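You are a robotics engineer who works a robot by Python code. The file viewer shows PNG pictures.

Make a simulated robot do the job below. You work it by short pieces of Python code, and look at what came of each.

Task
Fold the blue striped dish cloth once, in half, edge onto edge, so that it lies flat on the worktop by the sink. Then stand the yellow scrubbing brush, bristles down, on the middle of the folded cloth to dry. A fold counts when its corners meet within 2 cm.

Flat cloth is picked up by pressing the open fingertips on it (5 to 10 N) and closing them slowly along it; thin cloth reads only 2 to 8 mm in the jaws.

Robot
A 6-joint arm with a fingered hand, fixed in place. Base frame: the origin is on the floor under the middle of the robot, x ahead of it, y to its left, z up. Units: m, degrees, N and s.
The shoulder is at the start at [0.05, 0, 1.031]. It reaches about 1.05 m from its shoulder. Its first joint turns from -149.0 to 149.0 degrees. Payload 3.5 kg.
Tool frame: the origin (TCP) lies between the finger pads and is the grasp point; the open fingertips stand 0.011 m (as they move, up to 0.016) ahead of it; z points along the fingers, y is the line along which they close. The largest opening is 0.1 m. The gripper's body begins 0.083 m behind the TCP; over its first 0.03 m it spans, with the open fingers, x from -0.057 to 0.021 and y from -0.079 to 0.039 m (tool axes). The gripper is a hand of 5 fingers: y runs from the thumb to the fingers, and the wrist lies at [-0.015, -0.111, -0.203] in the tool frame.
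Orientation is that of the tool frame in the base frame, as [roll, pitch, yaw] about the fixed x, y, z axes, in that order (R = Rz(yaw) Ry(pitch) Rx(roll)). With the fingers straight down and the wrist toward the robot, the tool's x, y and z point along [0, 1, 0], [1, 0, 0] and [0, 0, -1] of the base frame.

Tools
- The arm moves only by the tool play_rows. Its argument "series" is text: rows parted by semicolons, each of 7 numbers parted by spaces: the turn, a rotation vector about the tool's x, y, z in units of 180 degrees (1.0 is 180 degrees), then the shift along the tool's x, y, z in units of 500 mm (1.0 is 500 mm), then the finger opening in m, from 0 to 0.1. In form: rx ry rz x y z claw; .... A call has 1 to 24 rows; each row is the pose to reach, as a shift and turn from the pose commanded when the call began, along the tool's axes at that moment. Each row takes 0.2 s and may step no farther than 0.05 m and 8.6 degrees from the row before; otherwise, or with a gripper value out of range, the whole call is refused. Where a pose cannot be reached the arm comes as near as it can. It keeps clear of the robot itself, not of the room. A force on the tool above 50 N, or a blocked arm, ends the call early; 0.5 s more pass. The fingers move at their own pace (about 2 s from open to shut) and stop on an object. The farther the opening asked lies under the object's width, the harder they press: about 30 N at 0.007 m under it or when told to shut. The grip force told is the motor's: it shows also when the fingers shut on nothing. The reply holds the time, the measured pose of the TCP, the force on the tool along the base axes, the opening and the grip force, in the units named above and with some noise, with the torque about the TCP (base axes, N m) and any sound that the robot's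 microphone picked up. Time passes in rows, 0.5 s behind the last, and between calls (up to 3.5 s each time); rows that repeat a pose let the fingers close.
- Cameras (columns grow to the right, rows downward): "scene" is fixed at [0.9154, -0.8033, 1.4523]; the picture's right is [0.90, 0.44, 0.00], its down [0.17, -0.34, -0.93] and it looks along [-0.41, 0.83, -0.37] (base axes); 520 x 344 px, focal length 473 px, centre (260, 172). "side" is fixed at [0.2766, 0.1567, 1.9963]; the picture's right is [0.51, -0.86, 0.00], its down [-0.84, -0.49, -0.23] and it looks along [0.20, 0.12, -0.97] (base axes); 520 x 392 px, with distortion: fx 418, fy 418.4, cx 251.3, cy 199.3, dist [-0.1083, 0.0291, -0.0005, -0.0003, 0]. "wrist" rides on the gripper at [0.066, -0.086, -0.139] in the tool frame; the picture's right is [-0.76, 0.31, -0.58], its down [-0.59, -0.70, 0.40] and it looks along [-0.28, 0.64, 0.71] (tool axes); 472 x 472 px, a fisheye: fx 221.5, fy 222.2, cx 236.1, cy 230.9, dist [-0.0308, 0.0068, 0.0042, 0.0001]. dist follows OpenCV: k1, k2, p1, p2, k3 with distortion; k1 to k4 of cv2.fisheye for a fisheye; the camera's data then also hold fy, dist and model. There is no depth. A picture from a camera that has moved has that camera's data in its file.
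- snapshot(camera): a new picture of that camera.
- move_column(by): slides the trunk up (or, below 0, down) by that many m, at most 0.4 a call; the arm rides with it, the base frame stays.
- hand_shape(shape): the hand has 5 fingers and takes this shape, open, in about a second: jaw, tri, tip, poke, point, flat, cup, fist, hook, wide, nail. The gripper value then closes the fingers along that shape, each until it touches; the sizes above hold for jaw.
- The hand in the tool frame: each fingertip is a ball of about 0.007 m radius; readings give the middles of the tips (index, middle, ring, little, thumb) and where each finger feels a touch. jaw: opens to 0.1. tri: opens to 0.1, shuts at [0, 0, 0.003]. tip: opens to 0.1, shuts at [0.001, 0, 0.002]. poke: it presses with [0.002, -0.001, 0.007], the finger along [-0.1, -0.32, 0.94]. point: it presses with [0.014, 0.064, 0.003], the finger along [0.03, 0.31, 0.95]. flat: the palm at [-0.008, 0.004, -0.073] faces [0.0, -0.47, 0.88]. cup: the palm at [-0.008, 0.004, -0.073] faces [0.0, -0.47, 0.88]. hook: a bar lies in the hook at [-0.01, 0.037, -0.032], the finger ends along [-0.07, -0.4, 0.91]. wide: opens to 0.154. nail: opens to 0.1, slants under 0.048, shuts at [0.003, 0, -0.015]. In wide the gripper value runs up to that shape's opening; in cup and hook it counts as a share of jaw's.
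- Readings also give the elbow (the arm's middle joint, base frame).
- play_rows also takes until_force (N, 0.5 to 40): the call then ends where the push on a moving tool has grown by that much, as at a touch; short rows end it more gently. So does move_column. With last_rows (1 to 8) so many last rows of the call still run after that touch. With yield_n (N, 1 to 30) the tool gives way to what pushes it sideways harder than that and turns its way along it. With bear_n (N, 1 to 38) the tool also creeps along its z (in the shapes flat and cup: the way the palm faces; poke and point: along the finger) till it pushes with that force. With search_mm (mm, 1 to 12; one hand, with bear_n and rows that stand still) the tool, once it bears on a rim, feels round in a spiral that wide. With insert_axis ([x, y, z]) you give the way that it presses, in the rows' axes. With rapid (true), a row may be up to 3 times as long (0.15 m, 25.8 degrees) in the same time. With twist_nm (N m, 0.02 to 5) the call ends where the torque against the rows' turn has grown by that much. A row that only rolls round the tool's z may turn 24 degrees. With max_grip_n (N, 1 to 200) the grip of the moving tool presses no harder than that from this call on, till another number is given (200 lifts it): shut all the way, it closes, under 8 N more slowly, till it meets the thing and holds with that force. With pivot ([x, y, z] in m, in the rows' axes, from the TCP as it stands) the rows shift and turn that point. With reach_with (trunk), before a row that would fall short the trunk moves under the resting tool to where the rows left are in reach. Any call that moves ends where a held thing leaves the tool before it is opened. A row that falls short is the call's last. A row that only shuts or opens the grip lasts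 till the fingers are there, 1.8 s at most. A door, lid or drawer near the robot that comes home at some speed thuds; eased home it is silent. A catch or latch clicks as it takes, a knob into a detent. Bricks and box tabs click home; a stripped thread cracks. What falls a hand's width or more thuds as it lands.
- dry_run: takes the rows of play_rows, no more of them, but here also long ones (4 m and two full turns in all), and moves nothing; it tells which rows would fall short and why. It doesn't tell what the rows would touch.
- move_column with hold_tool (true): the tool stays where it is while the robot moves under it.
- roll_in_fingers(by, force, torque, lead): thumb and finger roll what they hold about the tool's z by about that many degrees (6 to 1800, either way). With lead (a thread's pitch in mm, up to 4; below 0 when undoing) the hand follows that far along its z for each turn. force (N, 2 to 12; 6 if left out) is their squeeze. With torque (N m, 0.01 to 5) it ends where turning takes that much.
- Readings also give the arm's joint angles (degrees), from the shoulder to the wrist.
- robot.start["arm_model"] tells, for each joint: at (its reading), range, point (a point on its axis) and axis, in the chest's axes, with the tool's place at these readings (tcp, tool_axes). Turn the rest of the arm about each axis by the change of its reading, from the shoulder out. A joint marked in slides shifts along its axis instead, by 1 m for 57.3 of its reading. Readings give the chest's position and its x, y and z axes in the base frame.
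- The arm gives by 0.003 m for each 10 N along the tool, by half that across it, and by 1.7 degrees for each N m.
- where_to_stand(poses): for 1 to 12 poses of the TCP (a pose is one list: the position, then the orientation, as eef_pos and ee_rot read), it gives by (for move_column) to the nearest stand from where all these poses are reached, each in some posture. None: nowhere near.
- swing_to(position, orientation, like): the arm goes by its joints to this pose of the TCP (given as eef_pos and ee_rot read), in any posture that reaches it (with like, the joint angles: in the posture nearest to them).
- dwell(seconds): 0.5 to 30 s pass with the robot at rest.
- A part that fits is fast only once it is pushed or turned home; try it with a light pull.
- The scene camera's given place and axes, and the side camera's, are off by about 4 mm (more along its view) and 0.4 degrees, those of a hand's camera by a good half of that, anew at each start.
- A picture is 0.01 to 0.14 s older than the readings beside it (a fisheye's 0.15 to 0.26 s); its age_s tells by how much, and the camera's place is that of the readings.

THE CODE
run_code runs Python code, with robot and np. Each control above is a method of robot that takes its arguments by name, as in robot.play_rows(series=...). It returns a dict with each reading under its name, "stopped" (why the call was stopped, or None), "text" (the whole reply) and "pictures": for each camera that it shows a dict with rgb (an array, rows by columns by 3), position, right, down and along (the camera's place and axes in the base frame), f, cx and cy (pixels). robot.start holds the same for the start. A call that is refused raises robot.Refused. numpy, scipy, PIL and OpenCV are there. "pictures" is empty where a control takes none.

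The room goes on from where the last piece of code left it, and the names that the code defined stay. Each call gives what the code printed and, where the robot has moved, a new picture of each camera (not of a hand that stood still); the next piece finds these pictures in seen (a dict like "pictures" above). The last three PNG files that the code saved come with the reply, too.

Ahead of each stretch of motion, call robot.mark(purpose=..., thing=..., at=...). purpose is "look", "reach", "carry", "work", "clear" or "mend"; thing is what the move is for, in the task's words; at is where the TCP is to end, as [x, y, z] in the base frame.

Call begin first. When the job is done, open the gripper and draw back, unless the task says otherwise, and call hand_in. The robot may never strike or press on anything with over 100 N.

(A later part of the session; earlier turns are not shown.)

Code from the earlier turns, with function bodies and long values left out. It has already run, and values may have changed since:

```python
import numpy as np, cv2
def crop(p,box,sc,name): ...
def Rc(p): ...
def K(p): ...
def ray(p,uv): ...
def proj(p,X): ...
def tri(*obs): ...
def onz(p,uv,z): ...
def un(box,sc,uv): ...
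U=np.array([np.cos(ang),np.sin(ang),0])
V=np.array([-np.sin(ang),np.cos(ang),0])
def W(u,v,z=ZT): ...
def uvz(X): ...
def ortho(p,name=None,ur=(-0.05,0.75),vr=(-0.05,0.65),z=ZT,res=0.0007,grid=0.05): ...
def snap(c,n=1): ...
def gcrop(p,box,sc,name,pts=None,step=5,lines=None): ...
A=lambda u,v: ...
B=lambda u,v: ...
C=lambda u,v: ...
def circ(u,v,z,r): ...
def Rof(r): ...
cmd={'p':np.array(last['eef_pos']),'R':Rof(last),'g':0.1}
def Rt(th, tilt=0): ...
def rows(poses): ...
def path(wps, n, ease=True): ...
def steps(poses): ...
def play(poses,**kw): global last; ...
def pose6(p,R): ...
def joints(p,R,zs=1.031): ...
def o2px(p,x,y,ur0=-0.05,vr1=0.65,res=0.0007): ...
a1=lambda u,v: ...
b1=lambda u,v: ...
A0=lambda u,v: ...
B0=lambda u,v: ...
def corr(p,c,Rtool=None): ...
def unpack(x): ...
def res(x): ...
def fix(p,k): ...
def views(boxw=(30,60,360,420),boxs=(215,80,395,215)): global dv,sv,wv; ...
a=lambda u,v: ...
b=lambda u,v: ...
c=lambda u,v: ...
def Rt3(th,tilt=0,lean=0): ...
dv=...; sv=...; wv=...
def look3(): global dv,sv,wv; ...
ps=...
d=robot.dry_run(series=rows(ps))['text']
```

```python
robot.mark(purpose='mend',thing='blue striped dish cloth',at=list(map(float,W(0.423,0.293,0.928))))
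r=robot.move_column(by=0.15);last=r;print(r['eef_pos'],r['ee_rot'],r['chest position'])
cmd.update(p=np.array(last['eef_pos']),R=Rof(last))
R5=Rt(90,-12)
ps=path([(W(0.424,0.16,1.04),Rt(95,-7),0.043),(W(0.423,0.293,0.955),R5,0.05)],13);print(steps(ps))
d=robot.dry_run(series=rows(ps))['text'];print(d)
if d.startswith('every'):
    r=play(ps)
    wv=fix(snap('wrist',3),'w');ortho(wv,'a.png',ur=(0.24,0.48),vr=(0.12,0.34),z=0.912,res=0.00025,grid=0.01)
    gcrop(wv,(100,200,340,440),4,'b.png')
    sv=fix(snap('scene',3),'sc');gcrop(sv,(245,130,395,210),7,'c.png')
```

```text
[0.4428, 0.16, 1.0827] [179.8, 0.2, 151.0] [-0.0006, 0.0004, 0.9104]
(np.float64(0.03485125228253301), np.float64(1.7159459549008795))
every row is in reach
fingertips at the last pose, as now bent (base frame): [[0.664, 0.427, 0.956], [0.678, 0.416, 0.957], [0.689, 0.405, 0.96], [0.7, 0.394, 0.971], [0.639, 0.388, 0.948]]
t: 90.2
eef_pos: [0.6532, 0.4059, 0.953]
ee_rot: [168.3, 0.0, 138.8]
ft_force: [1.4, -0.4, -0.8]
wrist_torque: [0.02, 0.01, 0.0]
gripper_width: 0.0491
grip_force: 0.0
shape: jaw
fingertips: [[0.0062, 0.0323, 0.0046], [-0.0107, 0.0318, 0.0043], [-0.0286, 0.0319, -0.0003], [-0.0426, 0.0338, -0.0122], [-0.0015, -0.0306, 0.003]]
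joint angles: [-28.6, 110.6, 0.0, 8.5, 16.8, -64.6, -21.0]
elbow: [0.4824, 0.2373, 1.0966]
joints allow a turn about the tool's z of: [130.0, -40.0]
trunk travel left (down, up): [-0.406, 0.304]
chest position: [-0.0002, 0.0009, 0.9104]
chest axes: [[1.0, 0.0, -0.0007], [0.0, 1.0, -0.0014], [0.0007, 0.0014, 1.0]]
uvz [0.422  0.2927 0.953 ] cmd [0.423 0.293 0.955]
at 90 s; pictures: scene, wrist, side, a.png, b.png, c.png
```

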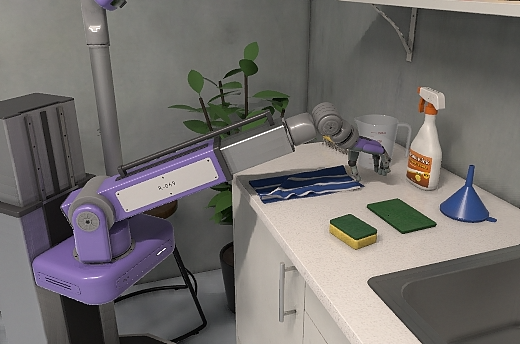

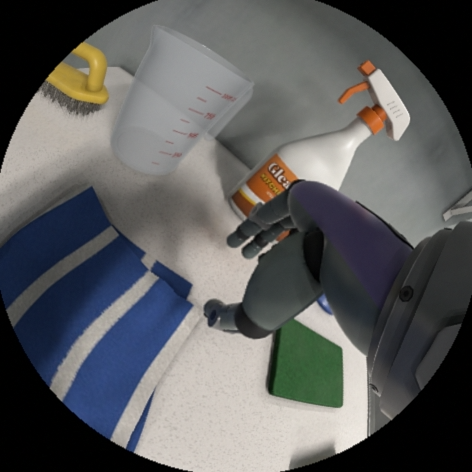

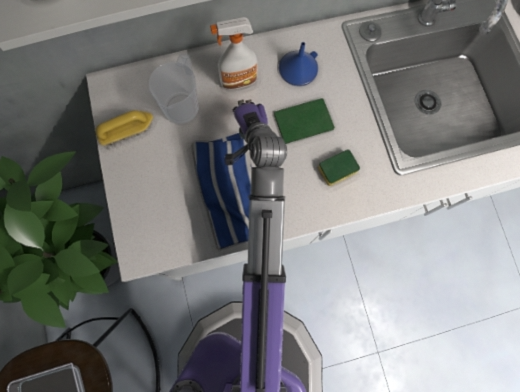

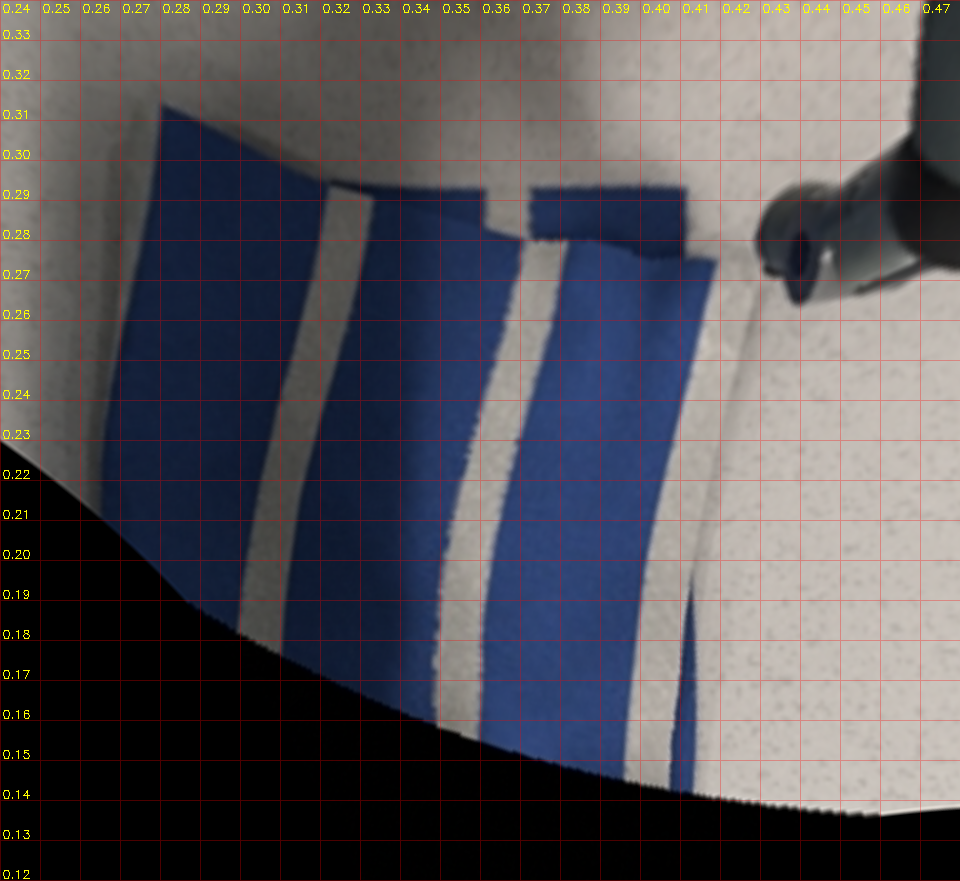

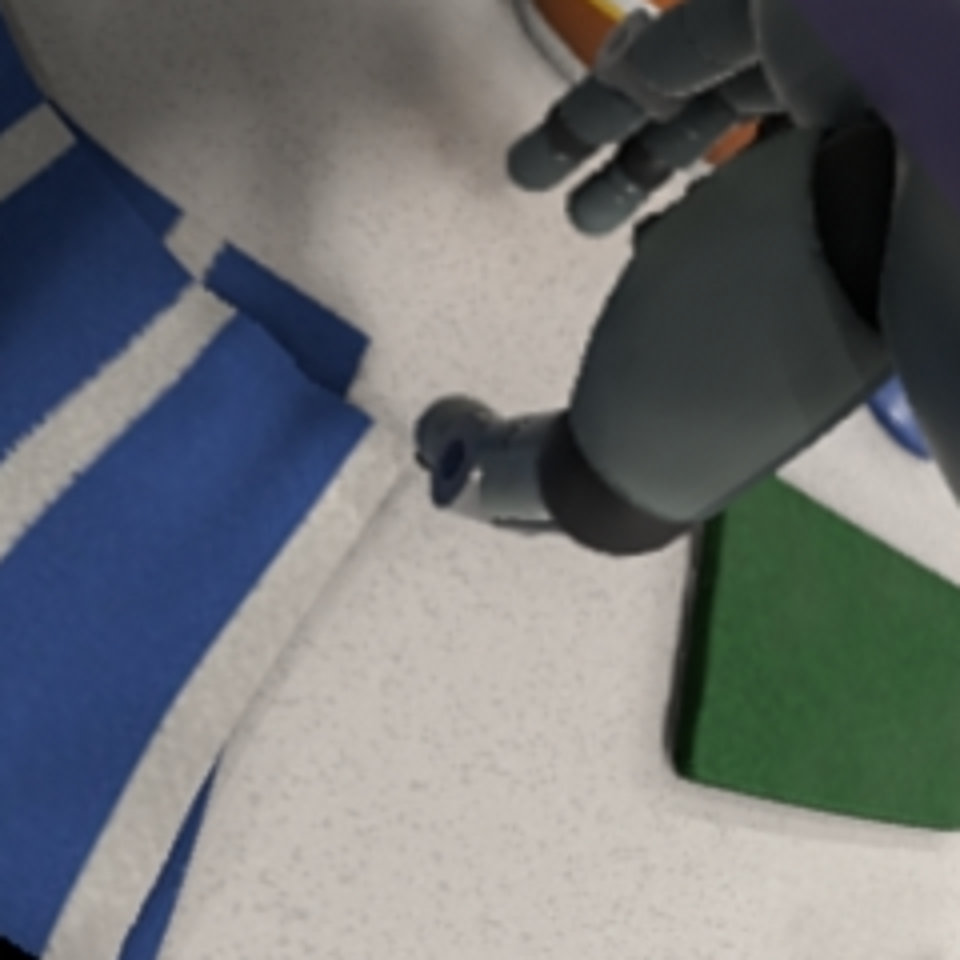

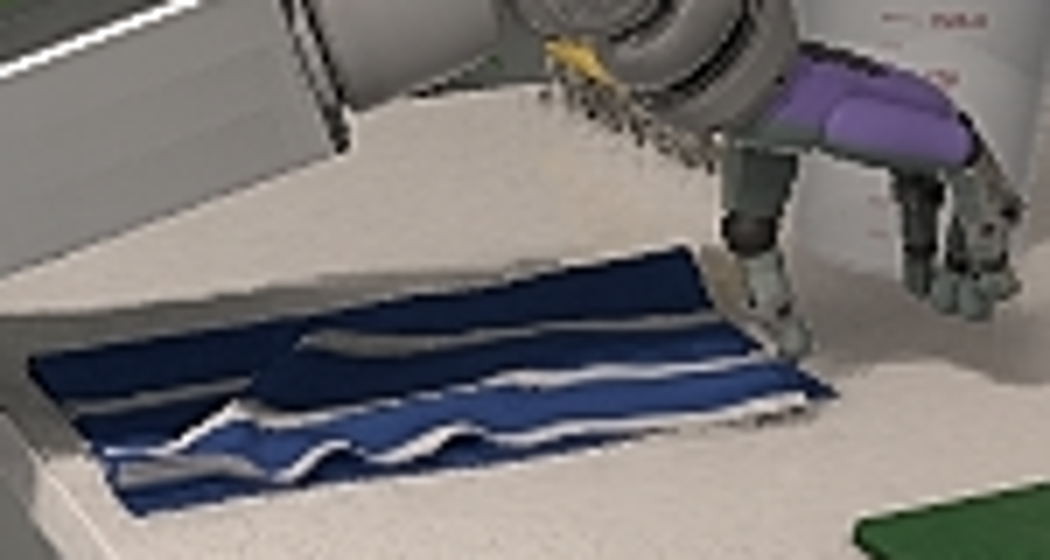

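```python
cmd.update(p=np.array(last['eef_pos']),R=Rof(last))
ps=path([(W(0.419,0.2905,0.94),R5,0.05),(W(0.419,0.2905,0.923),R5,0.05)],8,ease=False)
r=play(ps,until_force=2.5)
wv=fix(snap('wrist',2),'w');gcrop(wv,(140,240,280,380),6,'b.png')
```

```text
t: 92.5
eef_pos: [0.6501, 0.4071, 0.9307]
ee_rot: [168.0, 0.2, 138.8]
ft_force: [0.0, -0.6, 2.7]
wrist_torque: [-0.01, 0.07, -0.02]
gripper_width: 0.0494
grip_force: 0.0
shape: jaw
fingertips: [[0.0062, 0.0323, 0.0046], [-0.0107, 0.0318, 0.0043], [-0.0286, 0.0319, -0.0003], [-0.0426, 0.0338, -0.0122], [-0.0001, -0.0317, 0.0026]]
joint angles: [-28.8, 108.5, 0.0, 7.8, 16.9, -62.2, -21.6]
elbow: [0.4768, 0.2347, 1.0744]
joints allow a turn about the tool's z of: [130.0, -50.0]
trunk travel left (down, up): [-0.406, 0.304]
chest position: [-0.0003, 0.0009, 0.9104]
chest axes: [[1.0, 0.0, -0.0006], [0.0, 1.0, -0.0014], [0.0006, 0.0014, 1.0]]
stopped in row 8: the force on the tool changed by as much as was asked; the commanded pose now lies on the row's line, as far along as the tool got
uvz [0.4189 0.2915 0.9307] cmd [0.4189 0.2915 0.9307]
at 93 s; pictures: scene, wrist, side, b.png
```

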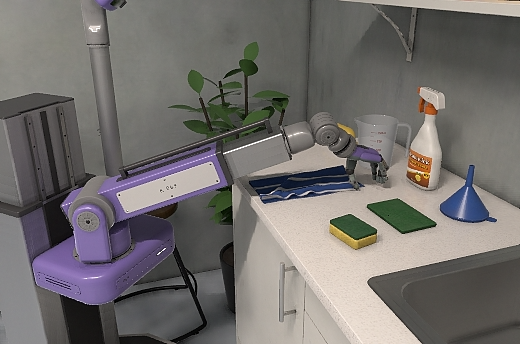

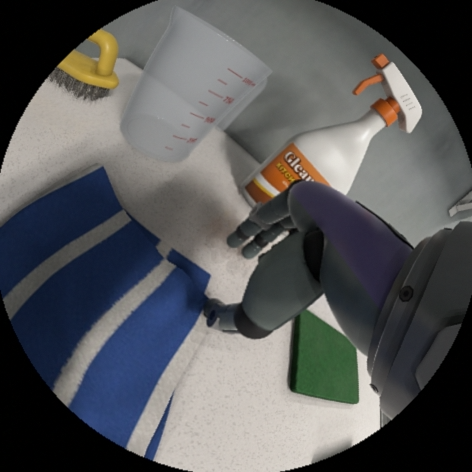

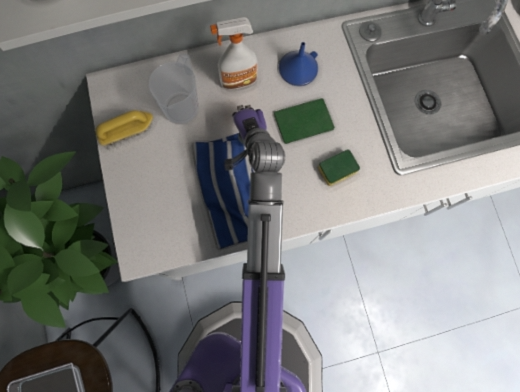

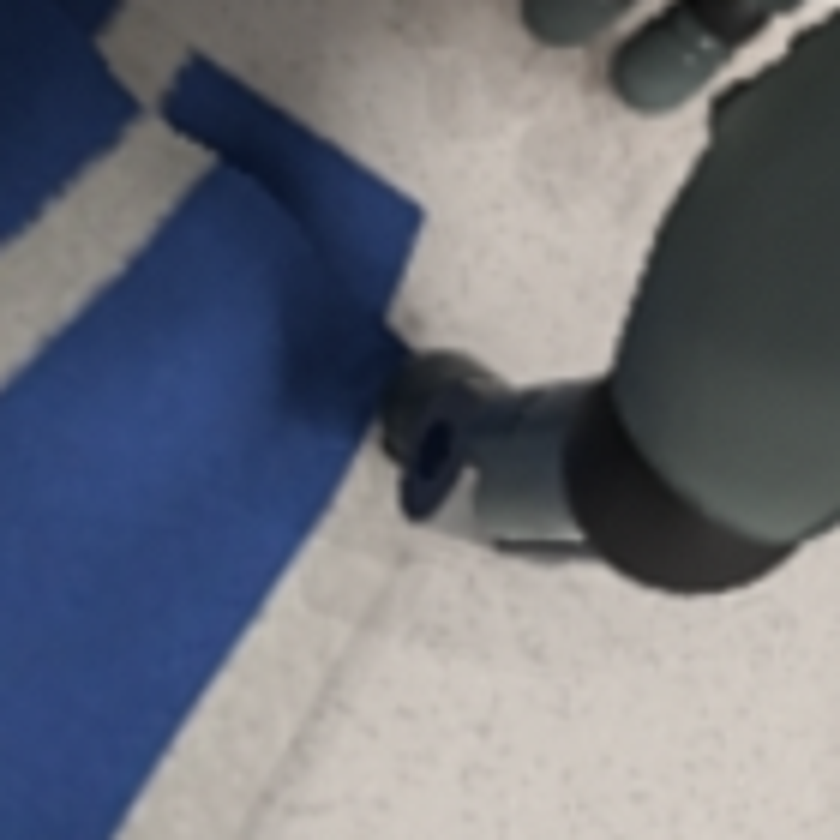

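```python
p0=cmd['p'].copy();R0=cmd['R'];dv_=-0.006*U+0.021*V
robot.mark(purpose='work',thing='blue striped dish cloth',at=list(map(float,p0+dv_)))
ps=[(p0+dv_*i/7,R0,0.05) for i in range(1,8)]+[(p0+dv_,R0,0.05)]
r=play(ps,bear_n=3)
wv=fix(snap('wrist',3),'w');ortho(wv,'a.png',ur=(0.24,0.48),vr=(0.14,0.36),z=0.912,res=0.00025,grid=0.01)
sv=fix(snap('scene',3),'sc');gcrop(sv,(245,130,395,210),7,'c.png')
dv=fix(snap('side',3),'sd');ortho(dv,'b.png',ur=(0.2,0.5),vr=(-0.05,0.35),z=0.913,res=0.0004,grid=0.02)
```

```text
t: 94.5
eef_pos: [0.6587, 0.4263, 0.9295]
ee_rot: [168.0, 0.2, 138.8]
ft_force: [0.1, -0.5, 2.5]
wrist_torque: [-0.05, 0.04, -0.01]
gripper_width: 0.0496
grip_force: 0.1
shape: jaw
fingertips: [[0.0062, 0.0323, 0.0046], [-0.0107, 0.0318, 0.0043], [-0.0286, 0.0319, -0.0003], [-0.0426, 0.0338, -0.0122], [-0.0006, -0.0336, 0.0031]]
joint angles: [-30.0, 108.0, 0.0, 8.7, 16.0, -61.5, -20.5]
elbow: [0.4886, 0.2549, 1.075]
joints allow a turn about the tool's z of: [130.0, -50.0]
trunk travel left (down, up): [-0.406, 0.304]
chest position: [-0.0004, 0.0008, 0.9105]
chest axes: [[1.0, 0.0, -0.0005], [0.0, 1.0, -0.0013], [0.0005, 0.0013, 1.0]]
uvz [0.4128 0.3117 0.9295] cmd [0.4128 0.3117 0.9295]
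at 95 s; pictures: scene, wrist, side, a.png, c.png, b.png
```

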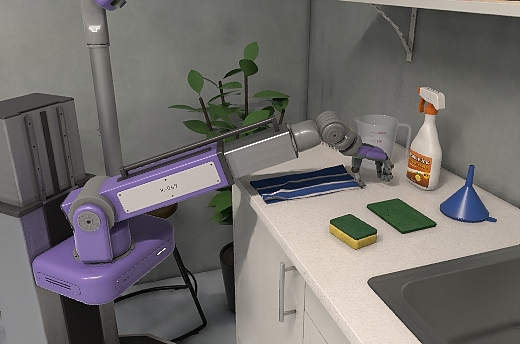

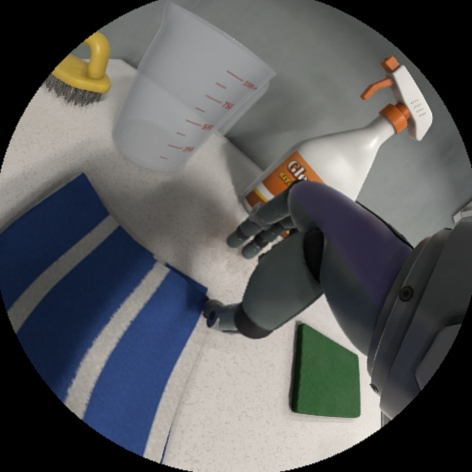

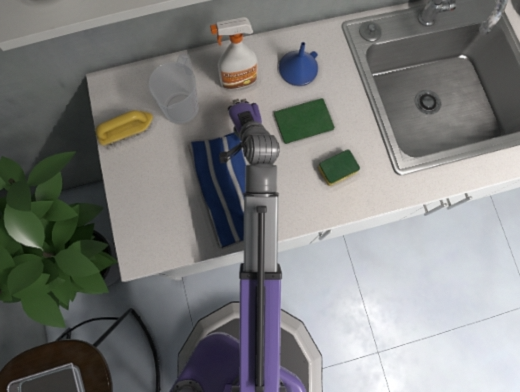

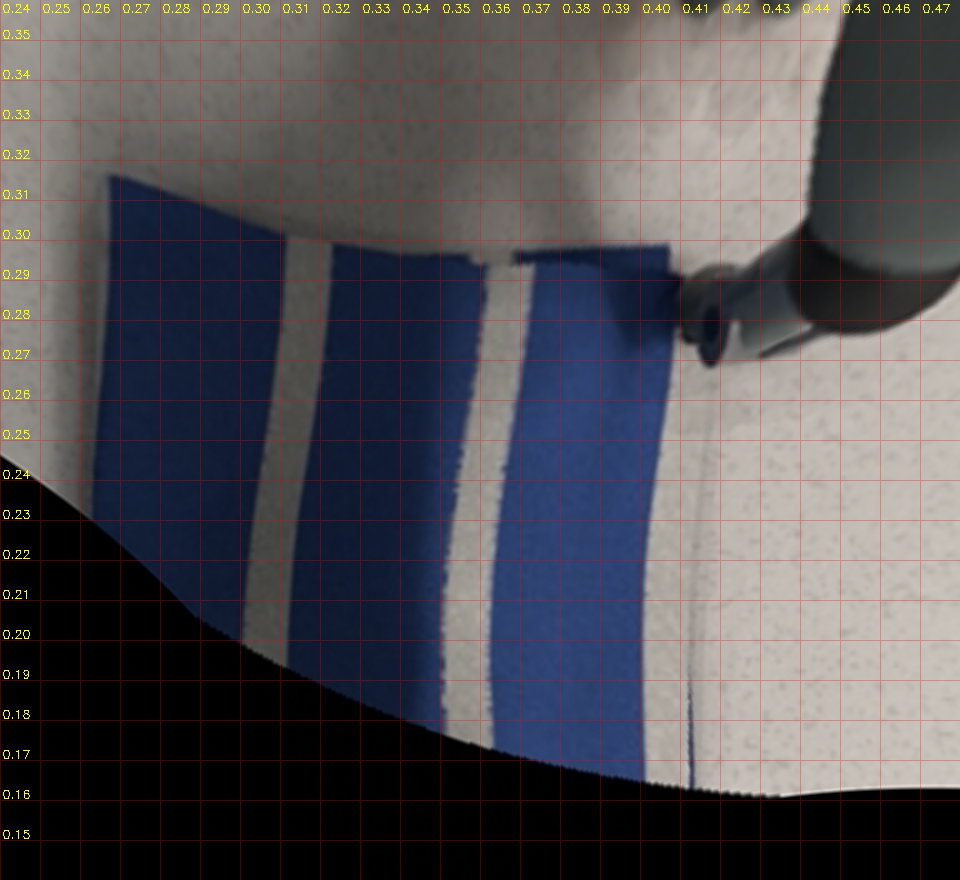

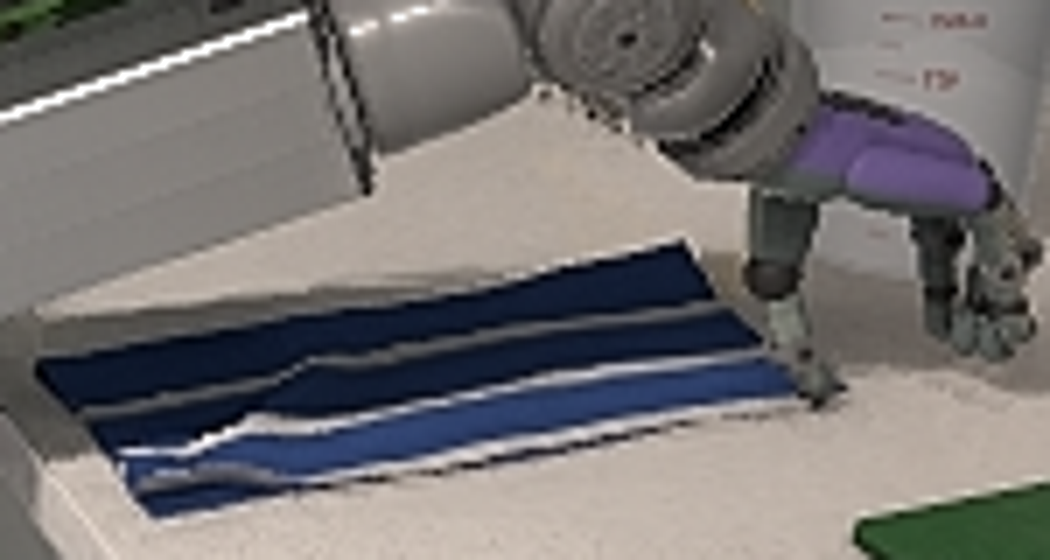

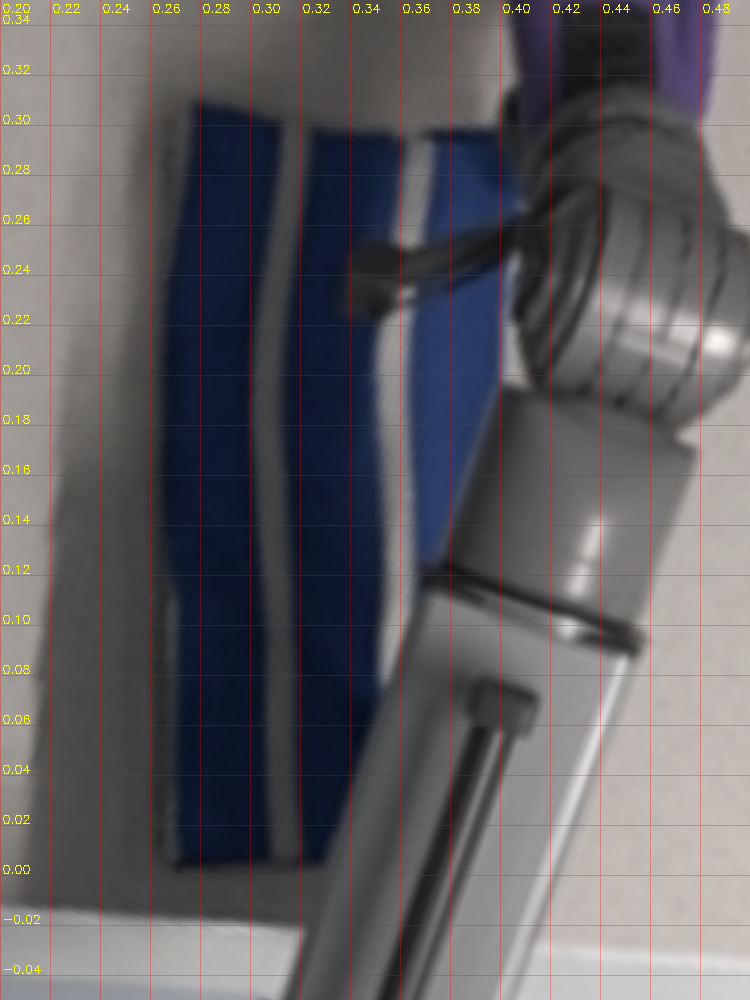

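```python
robot.mark(purpose='clear',thing='blue striped dish cloth',at=list(map(float,W(0.40,0.27,0.99))))
ps=path([(W(0.412,0.309,0.95),Rt(90,-11),0.05),(W(0.40,0.265,0.995),Rt(88,-3),0.05)],7)
r=play(ps)
wv=fix(snap('wrist',4),'w');q=dict(wv);q['rgb']=(255*np.clip(wv['rgb']/215.,0,1)**0.8).astype(np.uint8)
ortho(q,'a.png',ur=(0.24,0.46),vr=(0.04,0.34),z=0.913,res=0.0003,grid=0.01)
sv=fix(snap('scene',5),'sc');gcrop(sv,(245,155,375,210),9,'c.png')
dv=fix(snap('side',3),'sd');ortho(dv,'b.png',ur=(0.2,0.5),vr=(-0.05,0.35),z=0.913,res=0.0004,grid=0.02)
```

```text
t: 96.6
eef_pos: [0.6196, 0.3997, 0.9954]
ee_rot: [176.7, -0.1, 137.4]
ft_force: [0.1, -0.1, -0.7]
wrist_torque: [0.01, 0.0, 0.01]
gripper_width: 0.0496
grip_force: 0.0
shape: jaw
fingertips: [[0.0062, 0.0323, 0.0046], [-0.0107, 0.0318, 0.0043], [-0.0286, 0.0319, -0.0003], [-0.0426, 0.0338, -0.0122], [-0.0006, -0.0336, 0.0031]]
joint angles: [-30.8, 115.9, 0.0, 9.4, 11.1, -77.0, -15.3]
elbow: [0.469, 0.2482, 1.1502]
joints allow a turn about the tool's z of: [110.0, -40.0]
trunk travel left (down, up): [-0.406, 0.304]
chest position: [-0.0002, 0.0009, 0.9104]
chest axes: [[1.0, 0.0, -0.0006], [0.0, 1.0, -0.0014], [0.0006, 0.0014, 1.0]]
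uvz [0.4007 0.2659 0.9954] cmd [0.4   0.265 0.995]
at 97 s; pictures: scene, wrist, side, a.png, c.png, b.png
```

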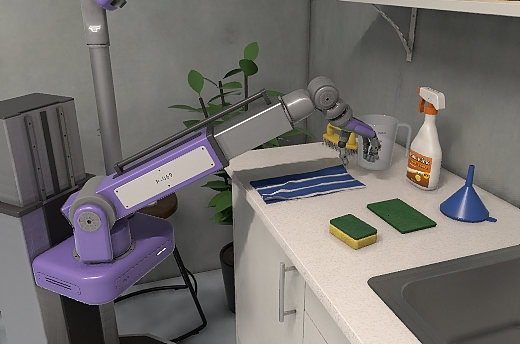

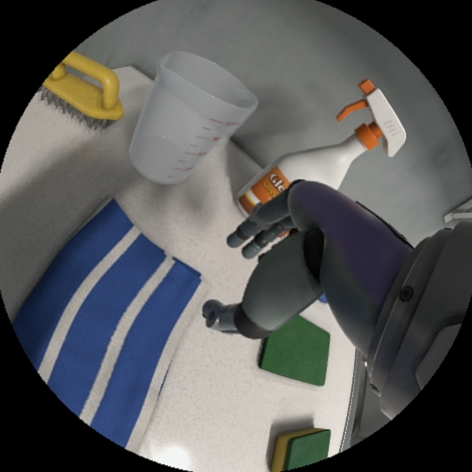

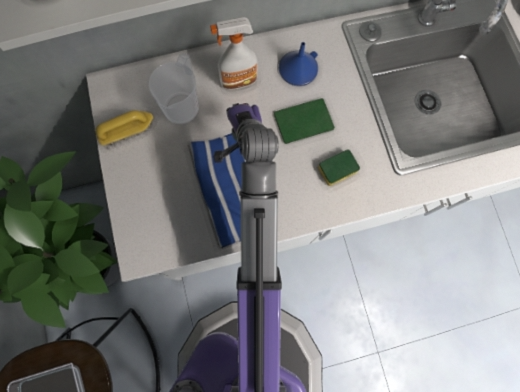

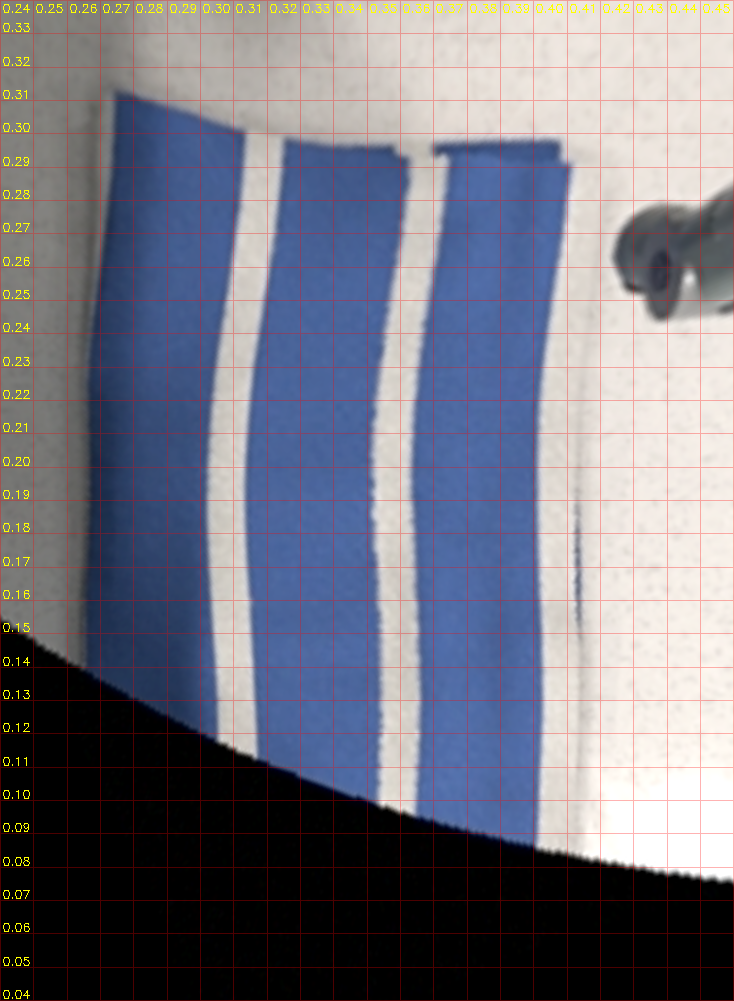

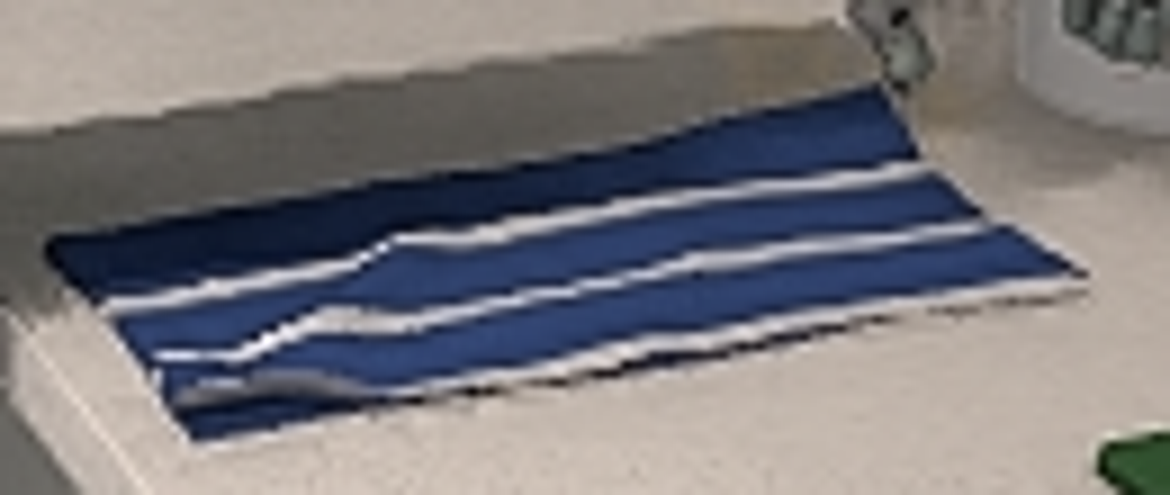

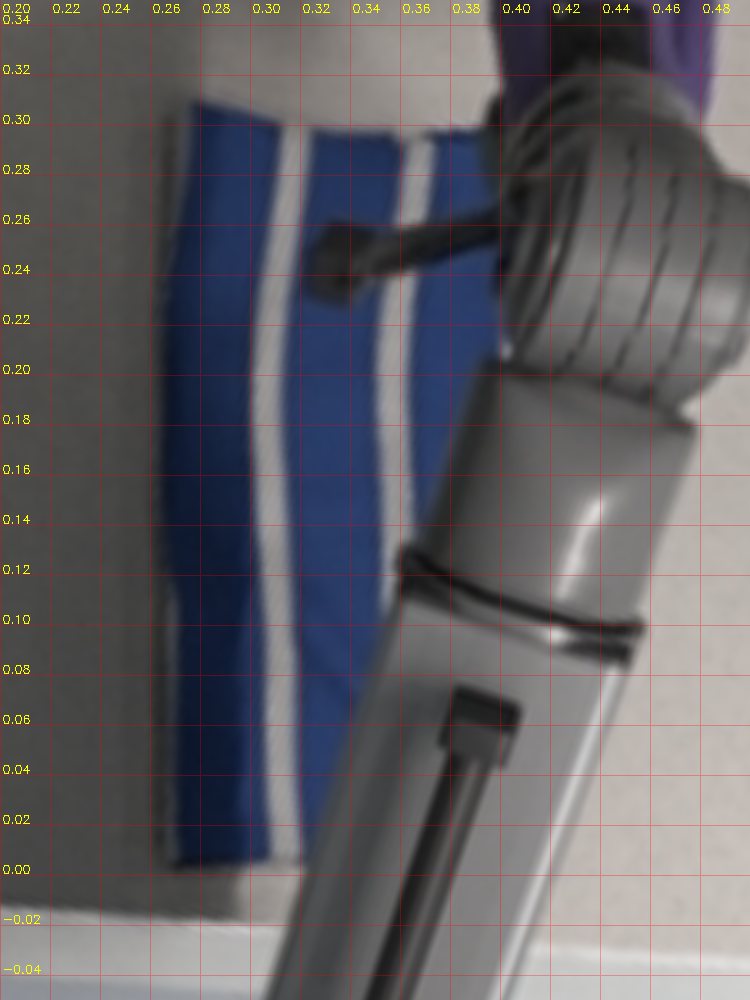

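```python
R6=Rt(96);p6=W(0.277,0.153,0.919)
robot.mark(purpose='work',thing='blue striped dish cloth',at=list(map(float,W(0.266,0.153,0.925))))
ps=path([(W(0.31,0.18,0.975),Rt(94),0.085),(W(0.277,0.153,0.938),R6,0.096)],11);print(steps(ps))
d=robot.dry_run(series=rows(ps+[(p6,R6,0.096)]))['text'];print(d)
if d.startswith('every'):
    r=play(ps)
    wv=fix(snap('wrist',3),'w');ortho(wv,'a.png',ur=(0.22,0.46),vr=(-0.03,0.33),z=0.913,res=0.0004,grid=0.02)
    sv=fix(snap('scene',4),'sc');gcrop(sv,(245,145,375,210),9,'c.png')
    dv=fix(snap('side',3),'sd');ortho(dv,'b.png',ur=(0.2,0.5),vr=(-0.05,0.35),z=0.913,res=0.0004,grid=0.02)
    print([uvz(t) for t in np.array(last['eef_pos'])+Rof(last).apply(last['fingertips'])])
```

```text
(np.float64(0.021004249242519295), np.float64(1.141645293506414))
every row is in reach
fingertips at the last pose, as now bent (base frame): [[0.467, 0.424, 0.914], [0.481, 0.414, 0.914], [0.495, 0.405, 0.918], [0.508, 0.398, 0.931], [0.435, 0.367, 0.915]]
t: 99.2
eef_pos: [0.4539, 0.3941, 0.9379]
ee_rot: [179.6, 0.1, 145.2]
ft_force: [-0.1, 0.0, 0.1]
wrist_torque: [-0.01, 0.0, 0.01]
gripper_width: 0.0973
grip_force: 0.0
shape: jaw
fingertips: [[0.0059, 0.0545, 0.0004], [-0.0109, 0.0547, 0.0045], [-0.0278, 0.0556, 0.0014], [-0.0431, 0.0524, -0.0199], [0.0003, -0.0562, 0.0027]]
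joint angles: [-39.8, 116.8, 0.0, 1.8, 9.3, -80.5, -14.0]
elbow: [0.3299, 0.2351, 1.0973]
joints allow a turn about the tool's z of: [100.0, -40.0]
trunk travel left (down, up): [-0.406, 0.304]
chest position: [-0.0005, 0.0009, 0.9104]
chest axes: [[1.0, 0.0, -0.0003], [0.0, 1.0, -0.0014], [0.0003, 0.0014, 1.0]]
uvz [0.2793 0.153  0.9379] cmd [0.277 0.153 0.938]
[array([0.2676, 0.2065, 0.9379]), array([0.2843, 0.2086, 0.9338]), array([0.301 , 0.2113, 0.9369]), array([0.3165, 0.2096, 0.9582]), array([0.2851, 0.0971, 0.9348])]
at 99 s; pictures: scene, wrist, side, a.png, c.png, b.png
```

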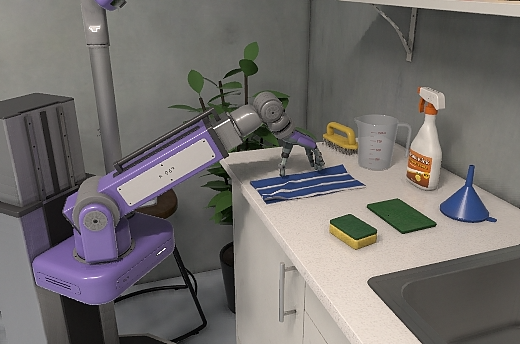

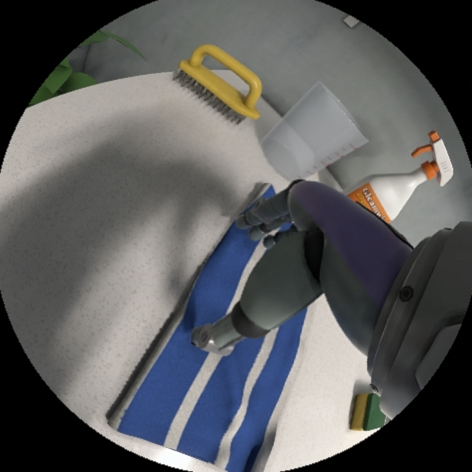

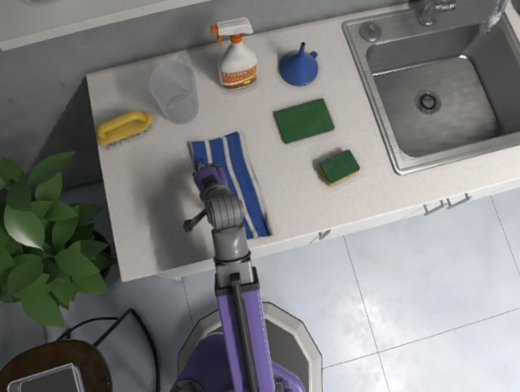

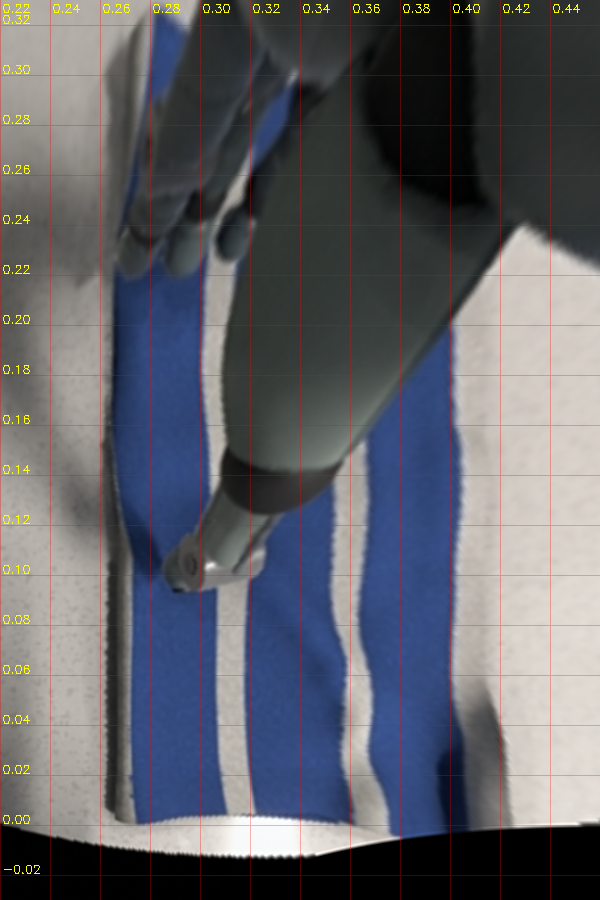

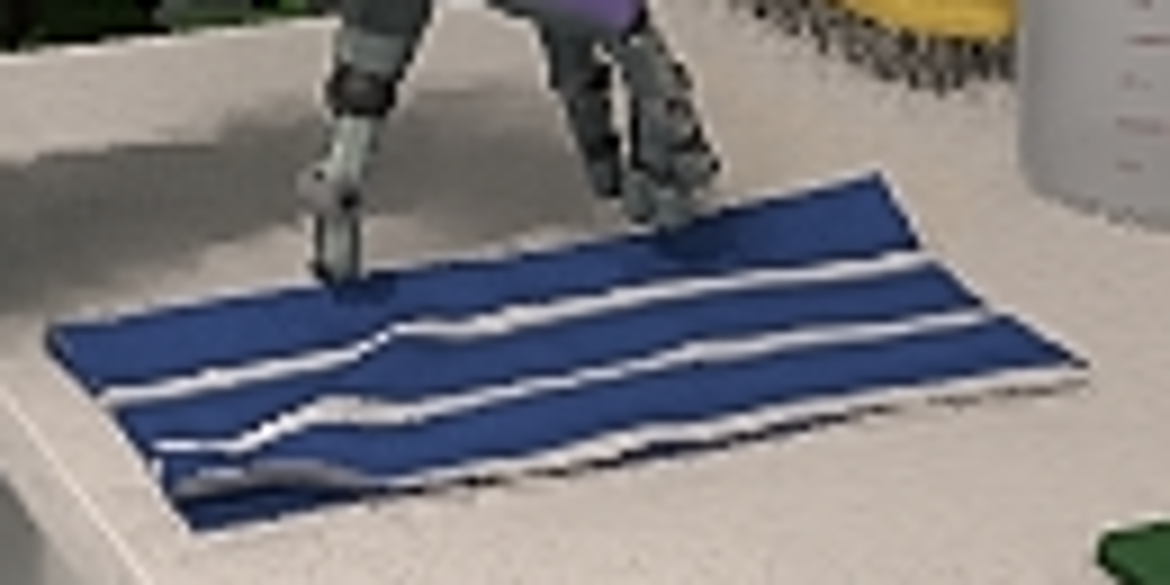

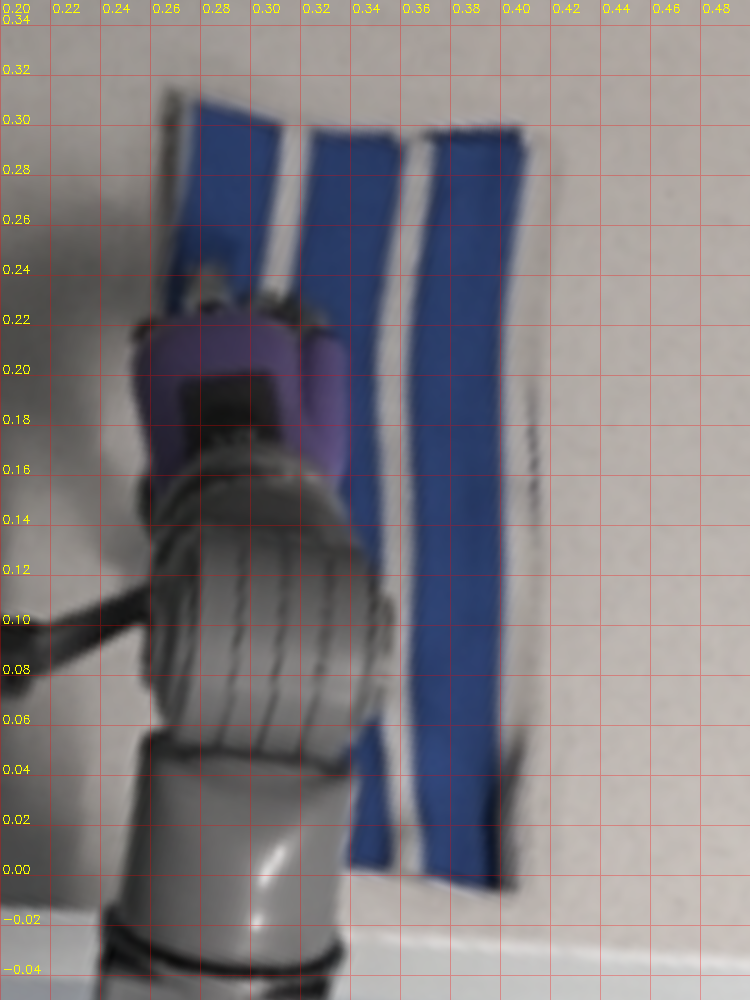

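```python
cmd.update(p=np.array(last['eef_pos']),R=Rof(last))
R6=Rt(96,-0.5)
ps=path([(W(0.2775,0.153,0.930),R6,0.096),(W(0.2775,0.153,0.920),R6,0.096)],7,ease=False)
r=play(ps,until_force=1.8)
print([uvz(t) for t in np.array(last['eef_pos'])+Rof(last).apply(last['fingertips'])])
dv=fix(snap('side',3),'sd');ortho(dv,'b.png',ur=(0.2,0.5),vr=(-0.05,0.35),z=0.913,res=0.0004,grid=0.02)
sv=fix(snap('scene',4),'sc');gcrop(sv,(245,145,375,210),9,'c.png')
```

```text
t: 101.3
eef_pos: [0.4503, 0.395, 0.9215]
ee_rot: [179.6, -0.2, 145.1]
ft_force: [0.4, 0.5, 0.9]
wrist_torque: [-0.02, 0.01, 0.01]
gripper_width: 0.0973
grip_force: 0.0
shape: jaw
fingertips: [[0.0059, 0.0545, 0.0004], [-0.0109, 0.0547, 0.0045], [-0.0278, 0.0556, 0.0014], [-0.0431, 0.0524, -0.0199], [0.0003, -0.0562, 0.0027]]
joint angles: [-39.9, 115.2, 0.0, 1.4, 9.6, -79.0, -13.9]
elbow: [0.3309, 0.2333, 1.0852]
joints allow a turn about the tool's z of: [100.0, -40.0]
trunk travel left (down, up): [-0.406, 0.304]
chest position: [-0.0006, 0.0009, 0.9104]
chest axes: [[1.0, 0.0, -0.0002], [0.0, 1.0, -0.0014], [0.0002, 0.0014, 1.0]]
stopped in row 7: the force on the tool changed by as much as was asked; the commanded pose now lies on the row's line, as far along as the tool got
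uvz [0.276  0.1513 0.9215] cmd [0.276  0.1513 0.9215]
[array([0.2644, 0.2049, 0.9215]), array([0.281 , 0.2069, 0.9173]), array([0.2978, 0.2096, 0.9204]), array([0.3134, 0.2079, 0.9416]), array([0.2817, 0.0954, 0.9184])]
at 101 s; pictures: scene, wrist, side, b.png, c.png
```

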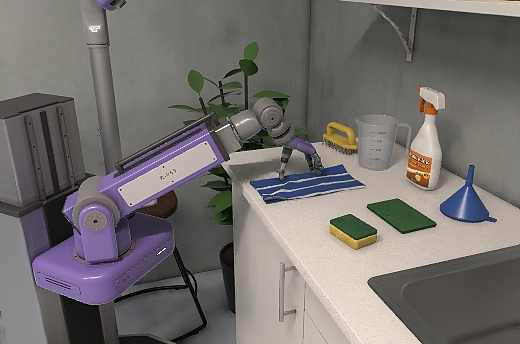

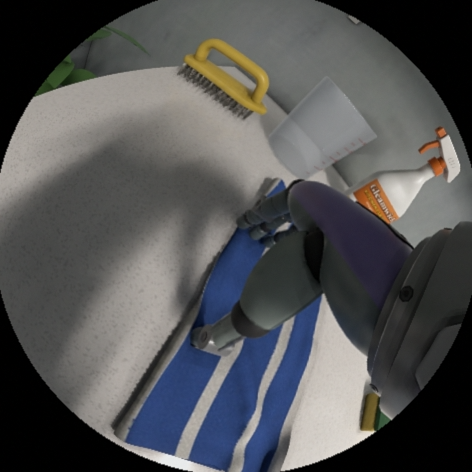

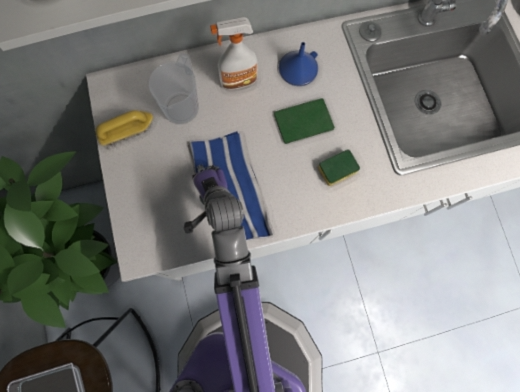

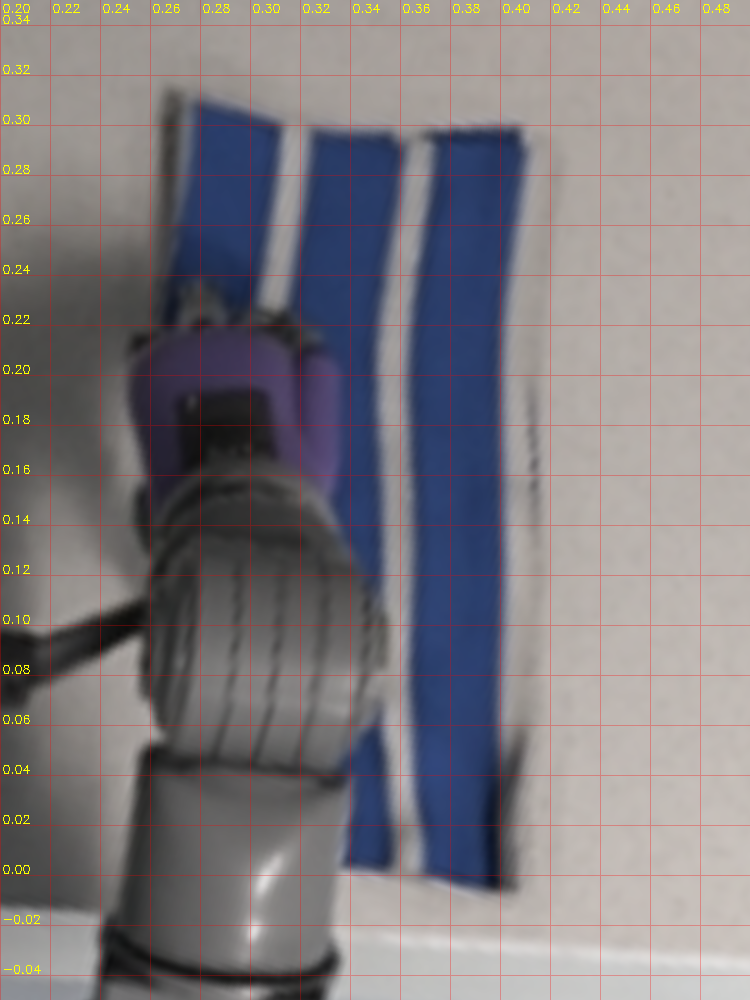

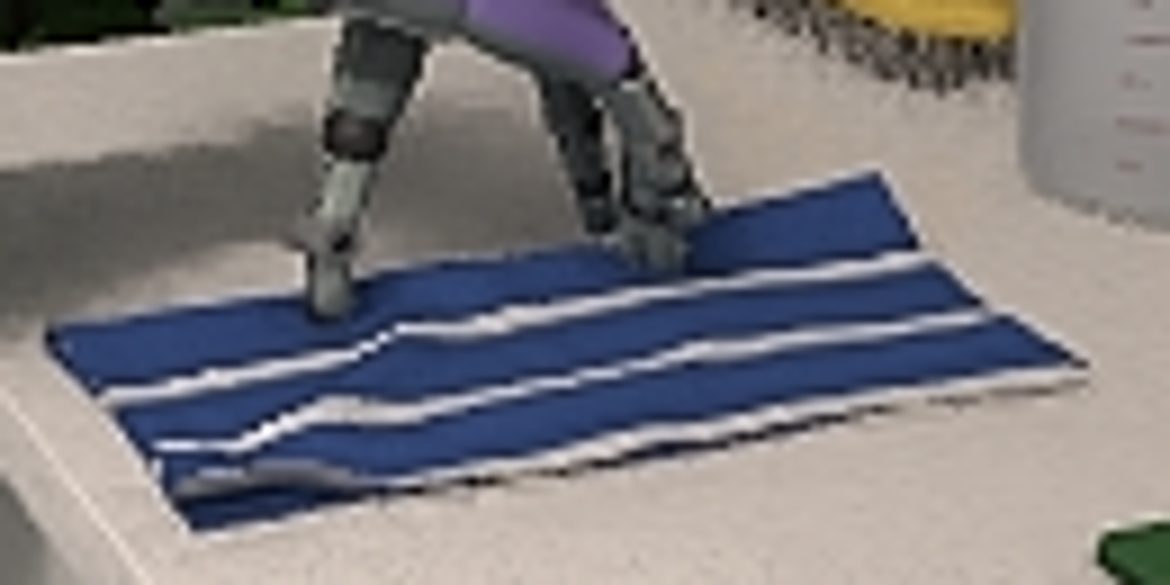

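```python
p0=cmd['p']+[0,0,0.0016];R0=cmd['R'];dv_=-0.011*U
ps=[(p0,R0,0.096)]+[(p0+dv_*i/5,R0,0.096) for i in range(1,6)]+[(p0+dv_,R0,0.096)]
r=play(ps)
dv=fix(snap('side',4),'sd');ortho(dv,'b.png',ur=(0.2,0.5),vr=(-0.05,0.35),z=0.913,res=0.0004,grid=0.02)
sv=fix(snap('scene',4),'sc');gcrop(sv,(245,145,375,210),9,'c.png')
```

```text
t: 102.8
eef_pos: [0.4425, 0.4027, 0.9234]
ee_rot: [179.5, -0.2, 145.1]
ft_force: [-0.3, -0.7, -0.2]
wrist_torque: [0.01, -0.03, 0.02]
gripper_width: 0.0973
grip_force: 0.1
shape: jaw
fingertips: [[0.0059, 0.0545, 0.0004], [-0.0109, 0.0547, 0.0045], [-0.0278, 0.0556, 0.0014], [-0.0431, 0.0524, -0.0199], [0.0003, -0.0562, 0.0027]]
joint angles: [-41.3, 115.5, 0.0, 1.3, 8.8, -78.9, -12.6]
elbow: [0.3225, 0.2389, 1.0851]
joints allow a turn about the tool's z of: [100.0, -40.0]
trunk travel left (down, up): [-0.406, 0.304]
chest position: [-0.0006, 0.0009, 0.9104]
chest axes: [[1.0, 0.0, -0.0002], [0.0, 1.0, -0.0015], [0.0002, 0.0015, 1.0]]
uvz [0.2651 0.152  0.9234] cmd [0.265  0.1513 0.9231]
at 103 s; pictures: scene, wrist, side, b.png, c.png
```

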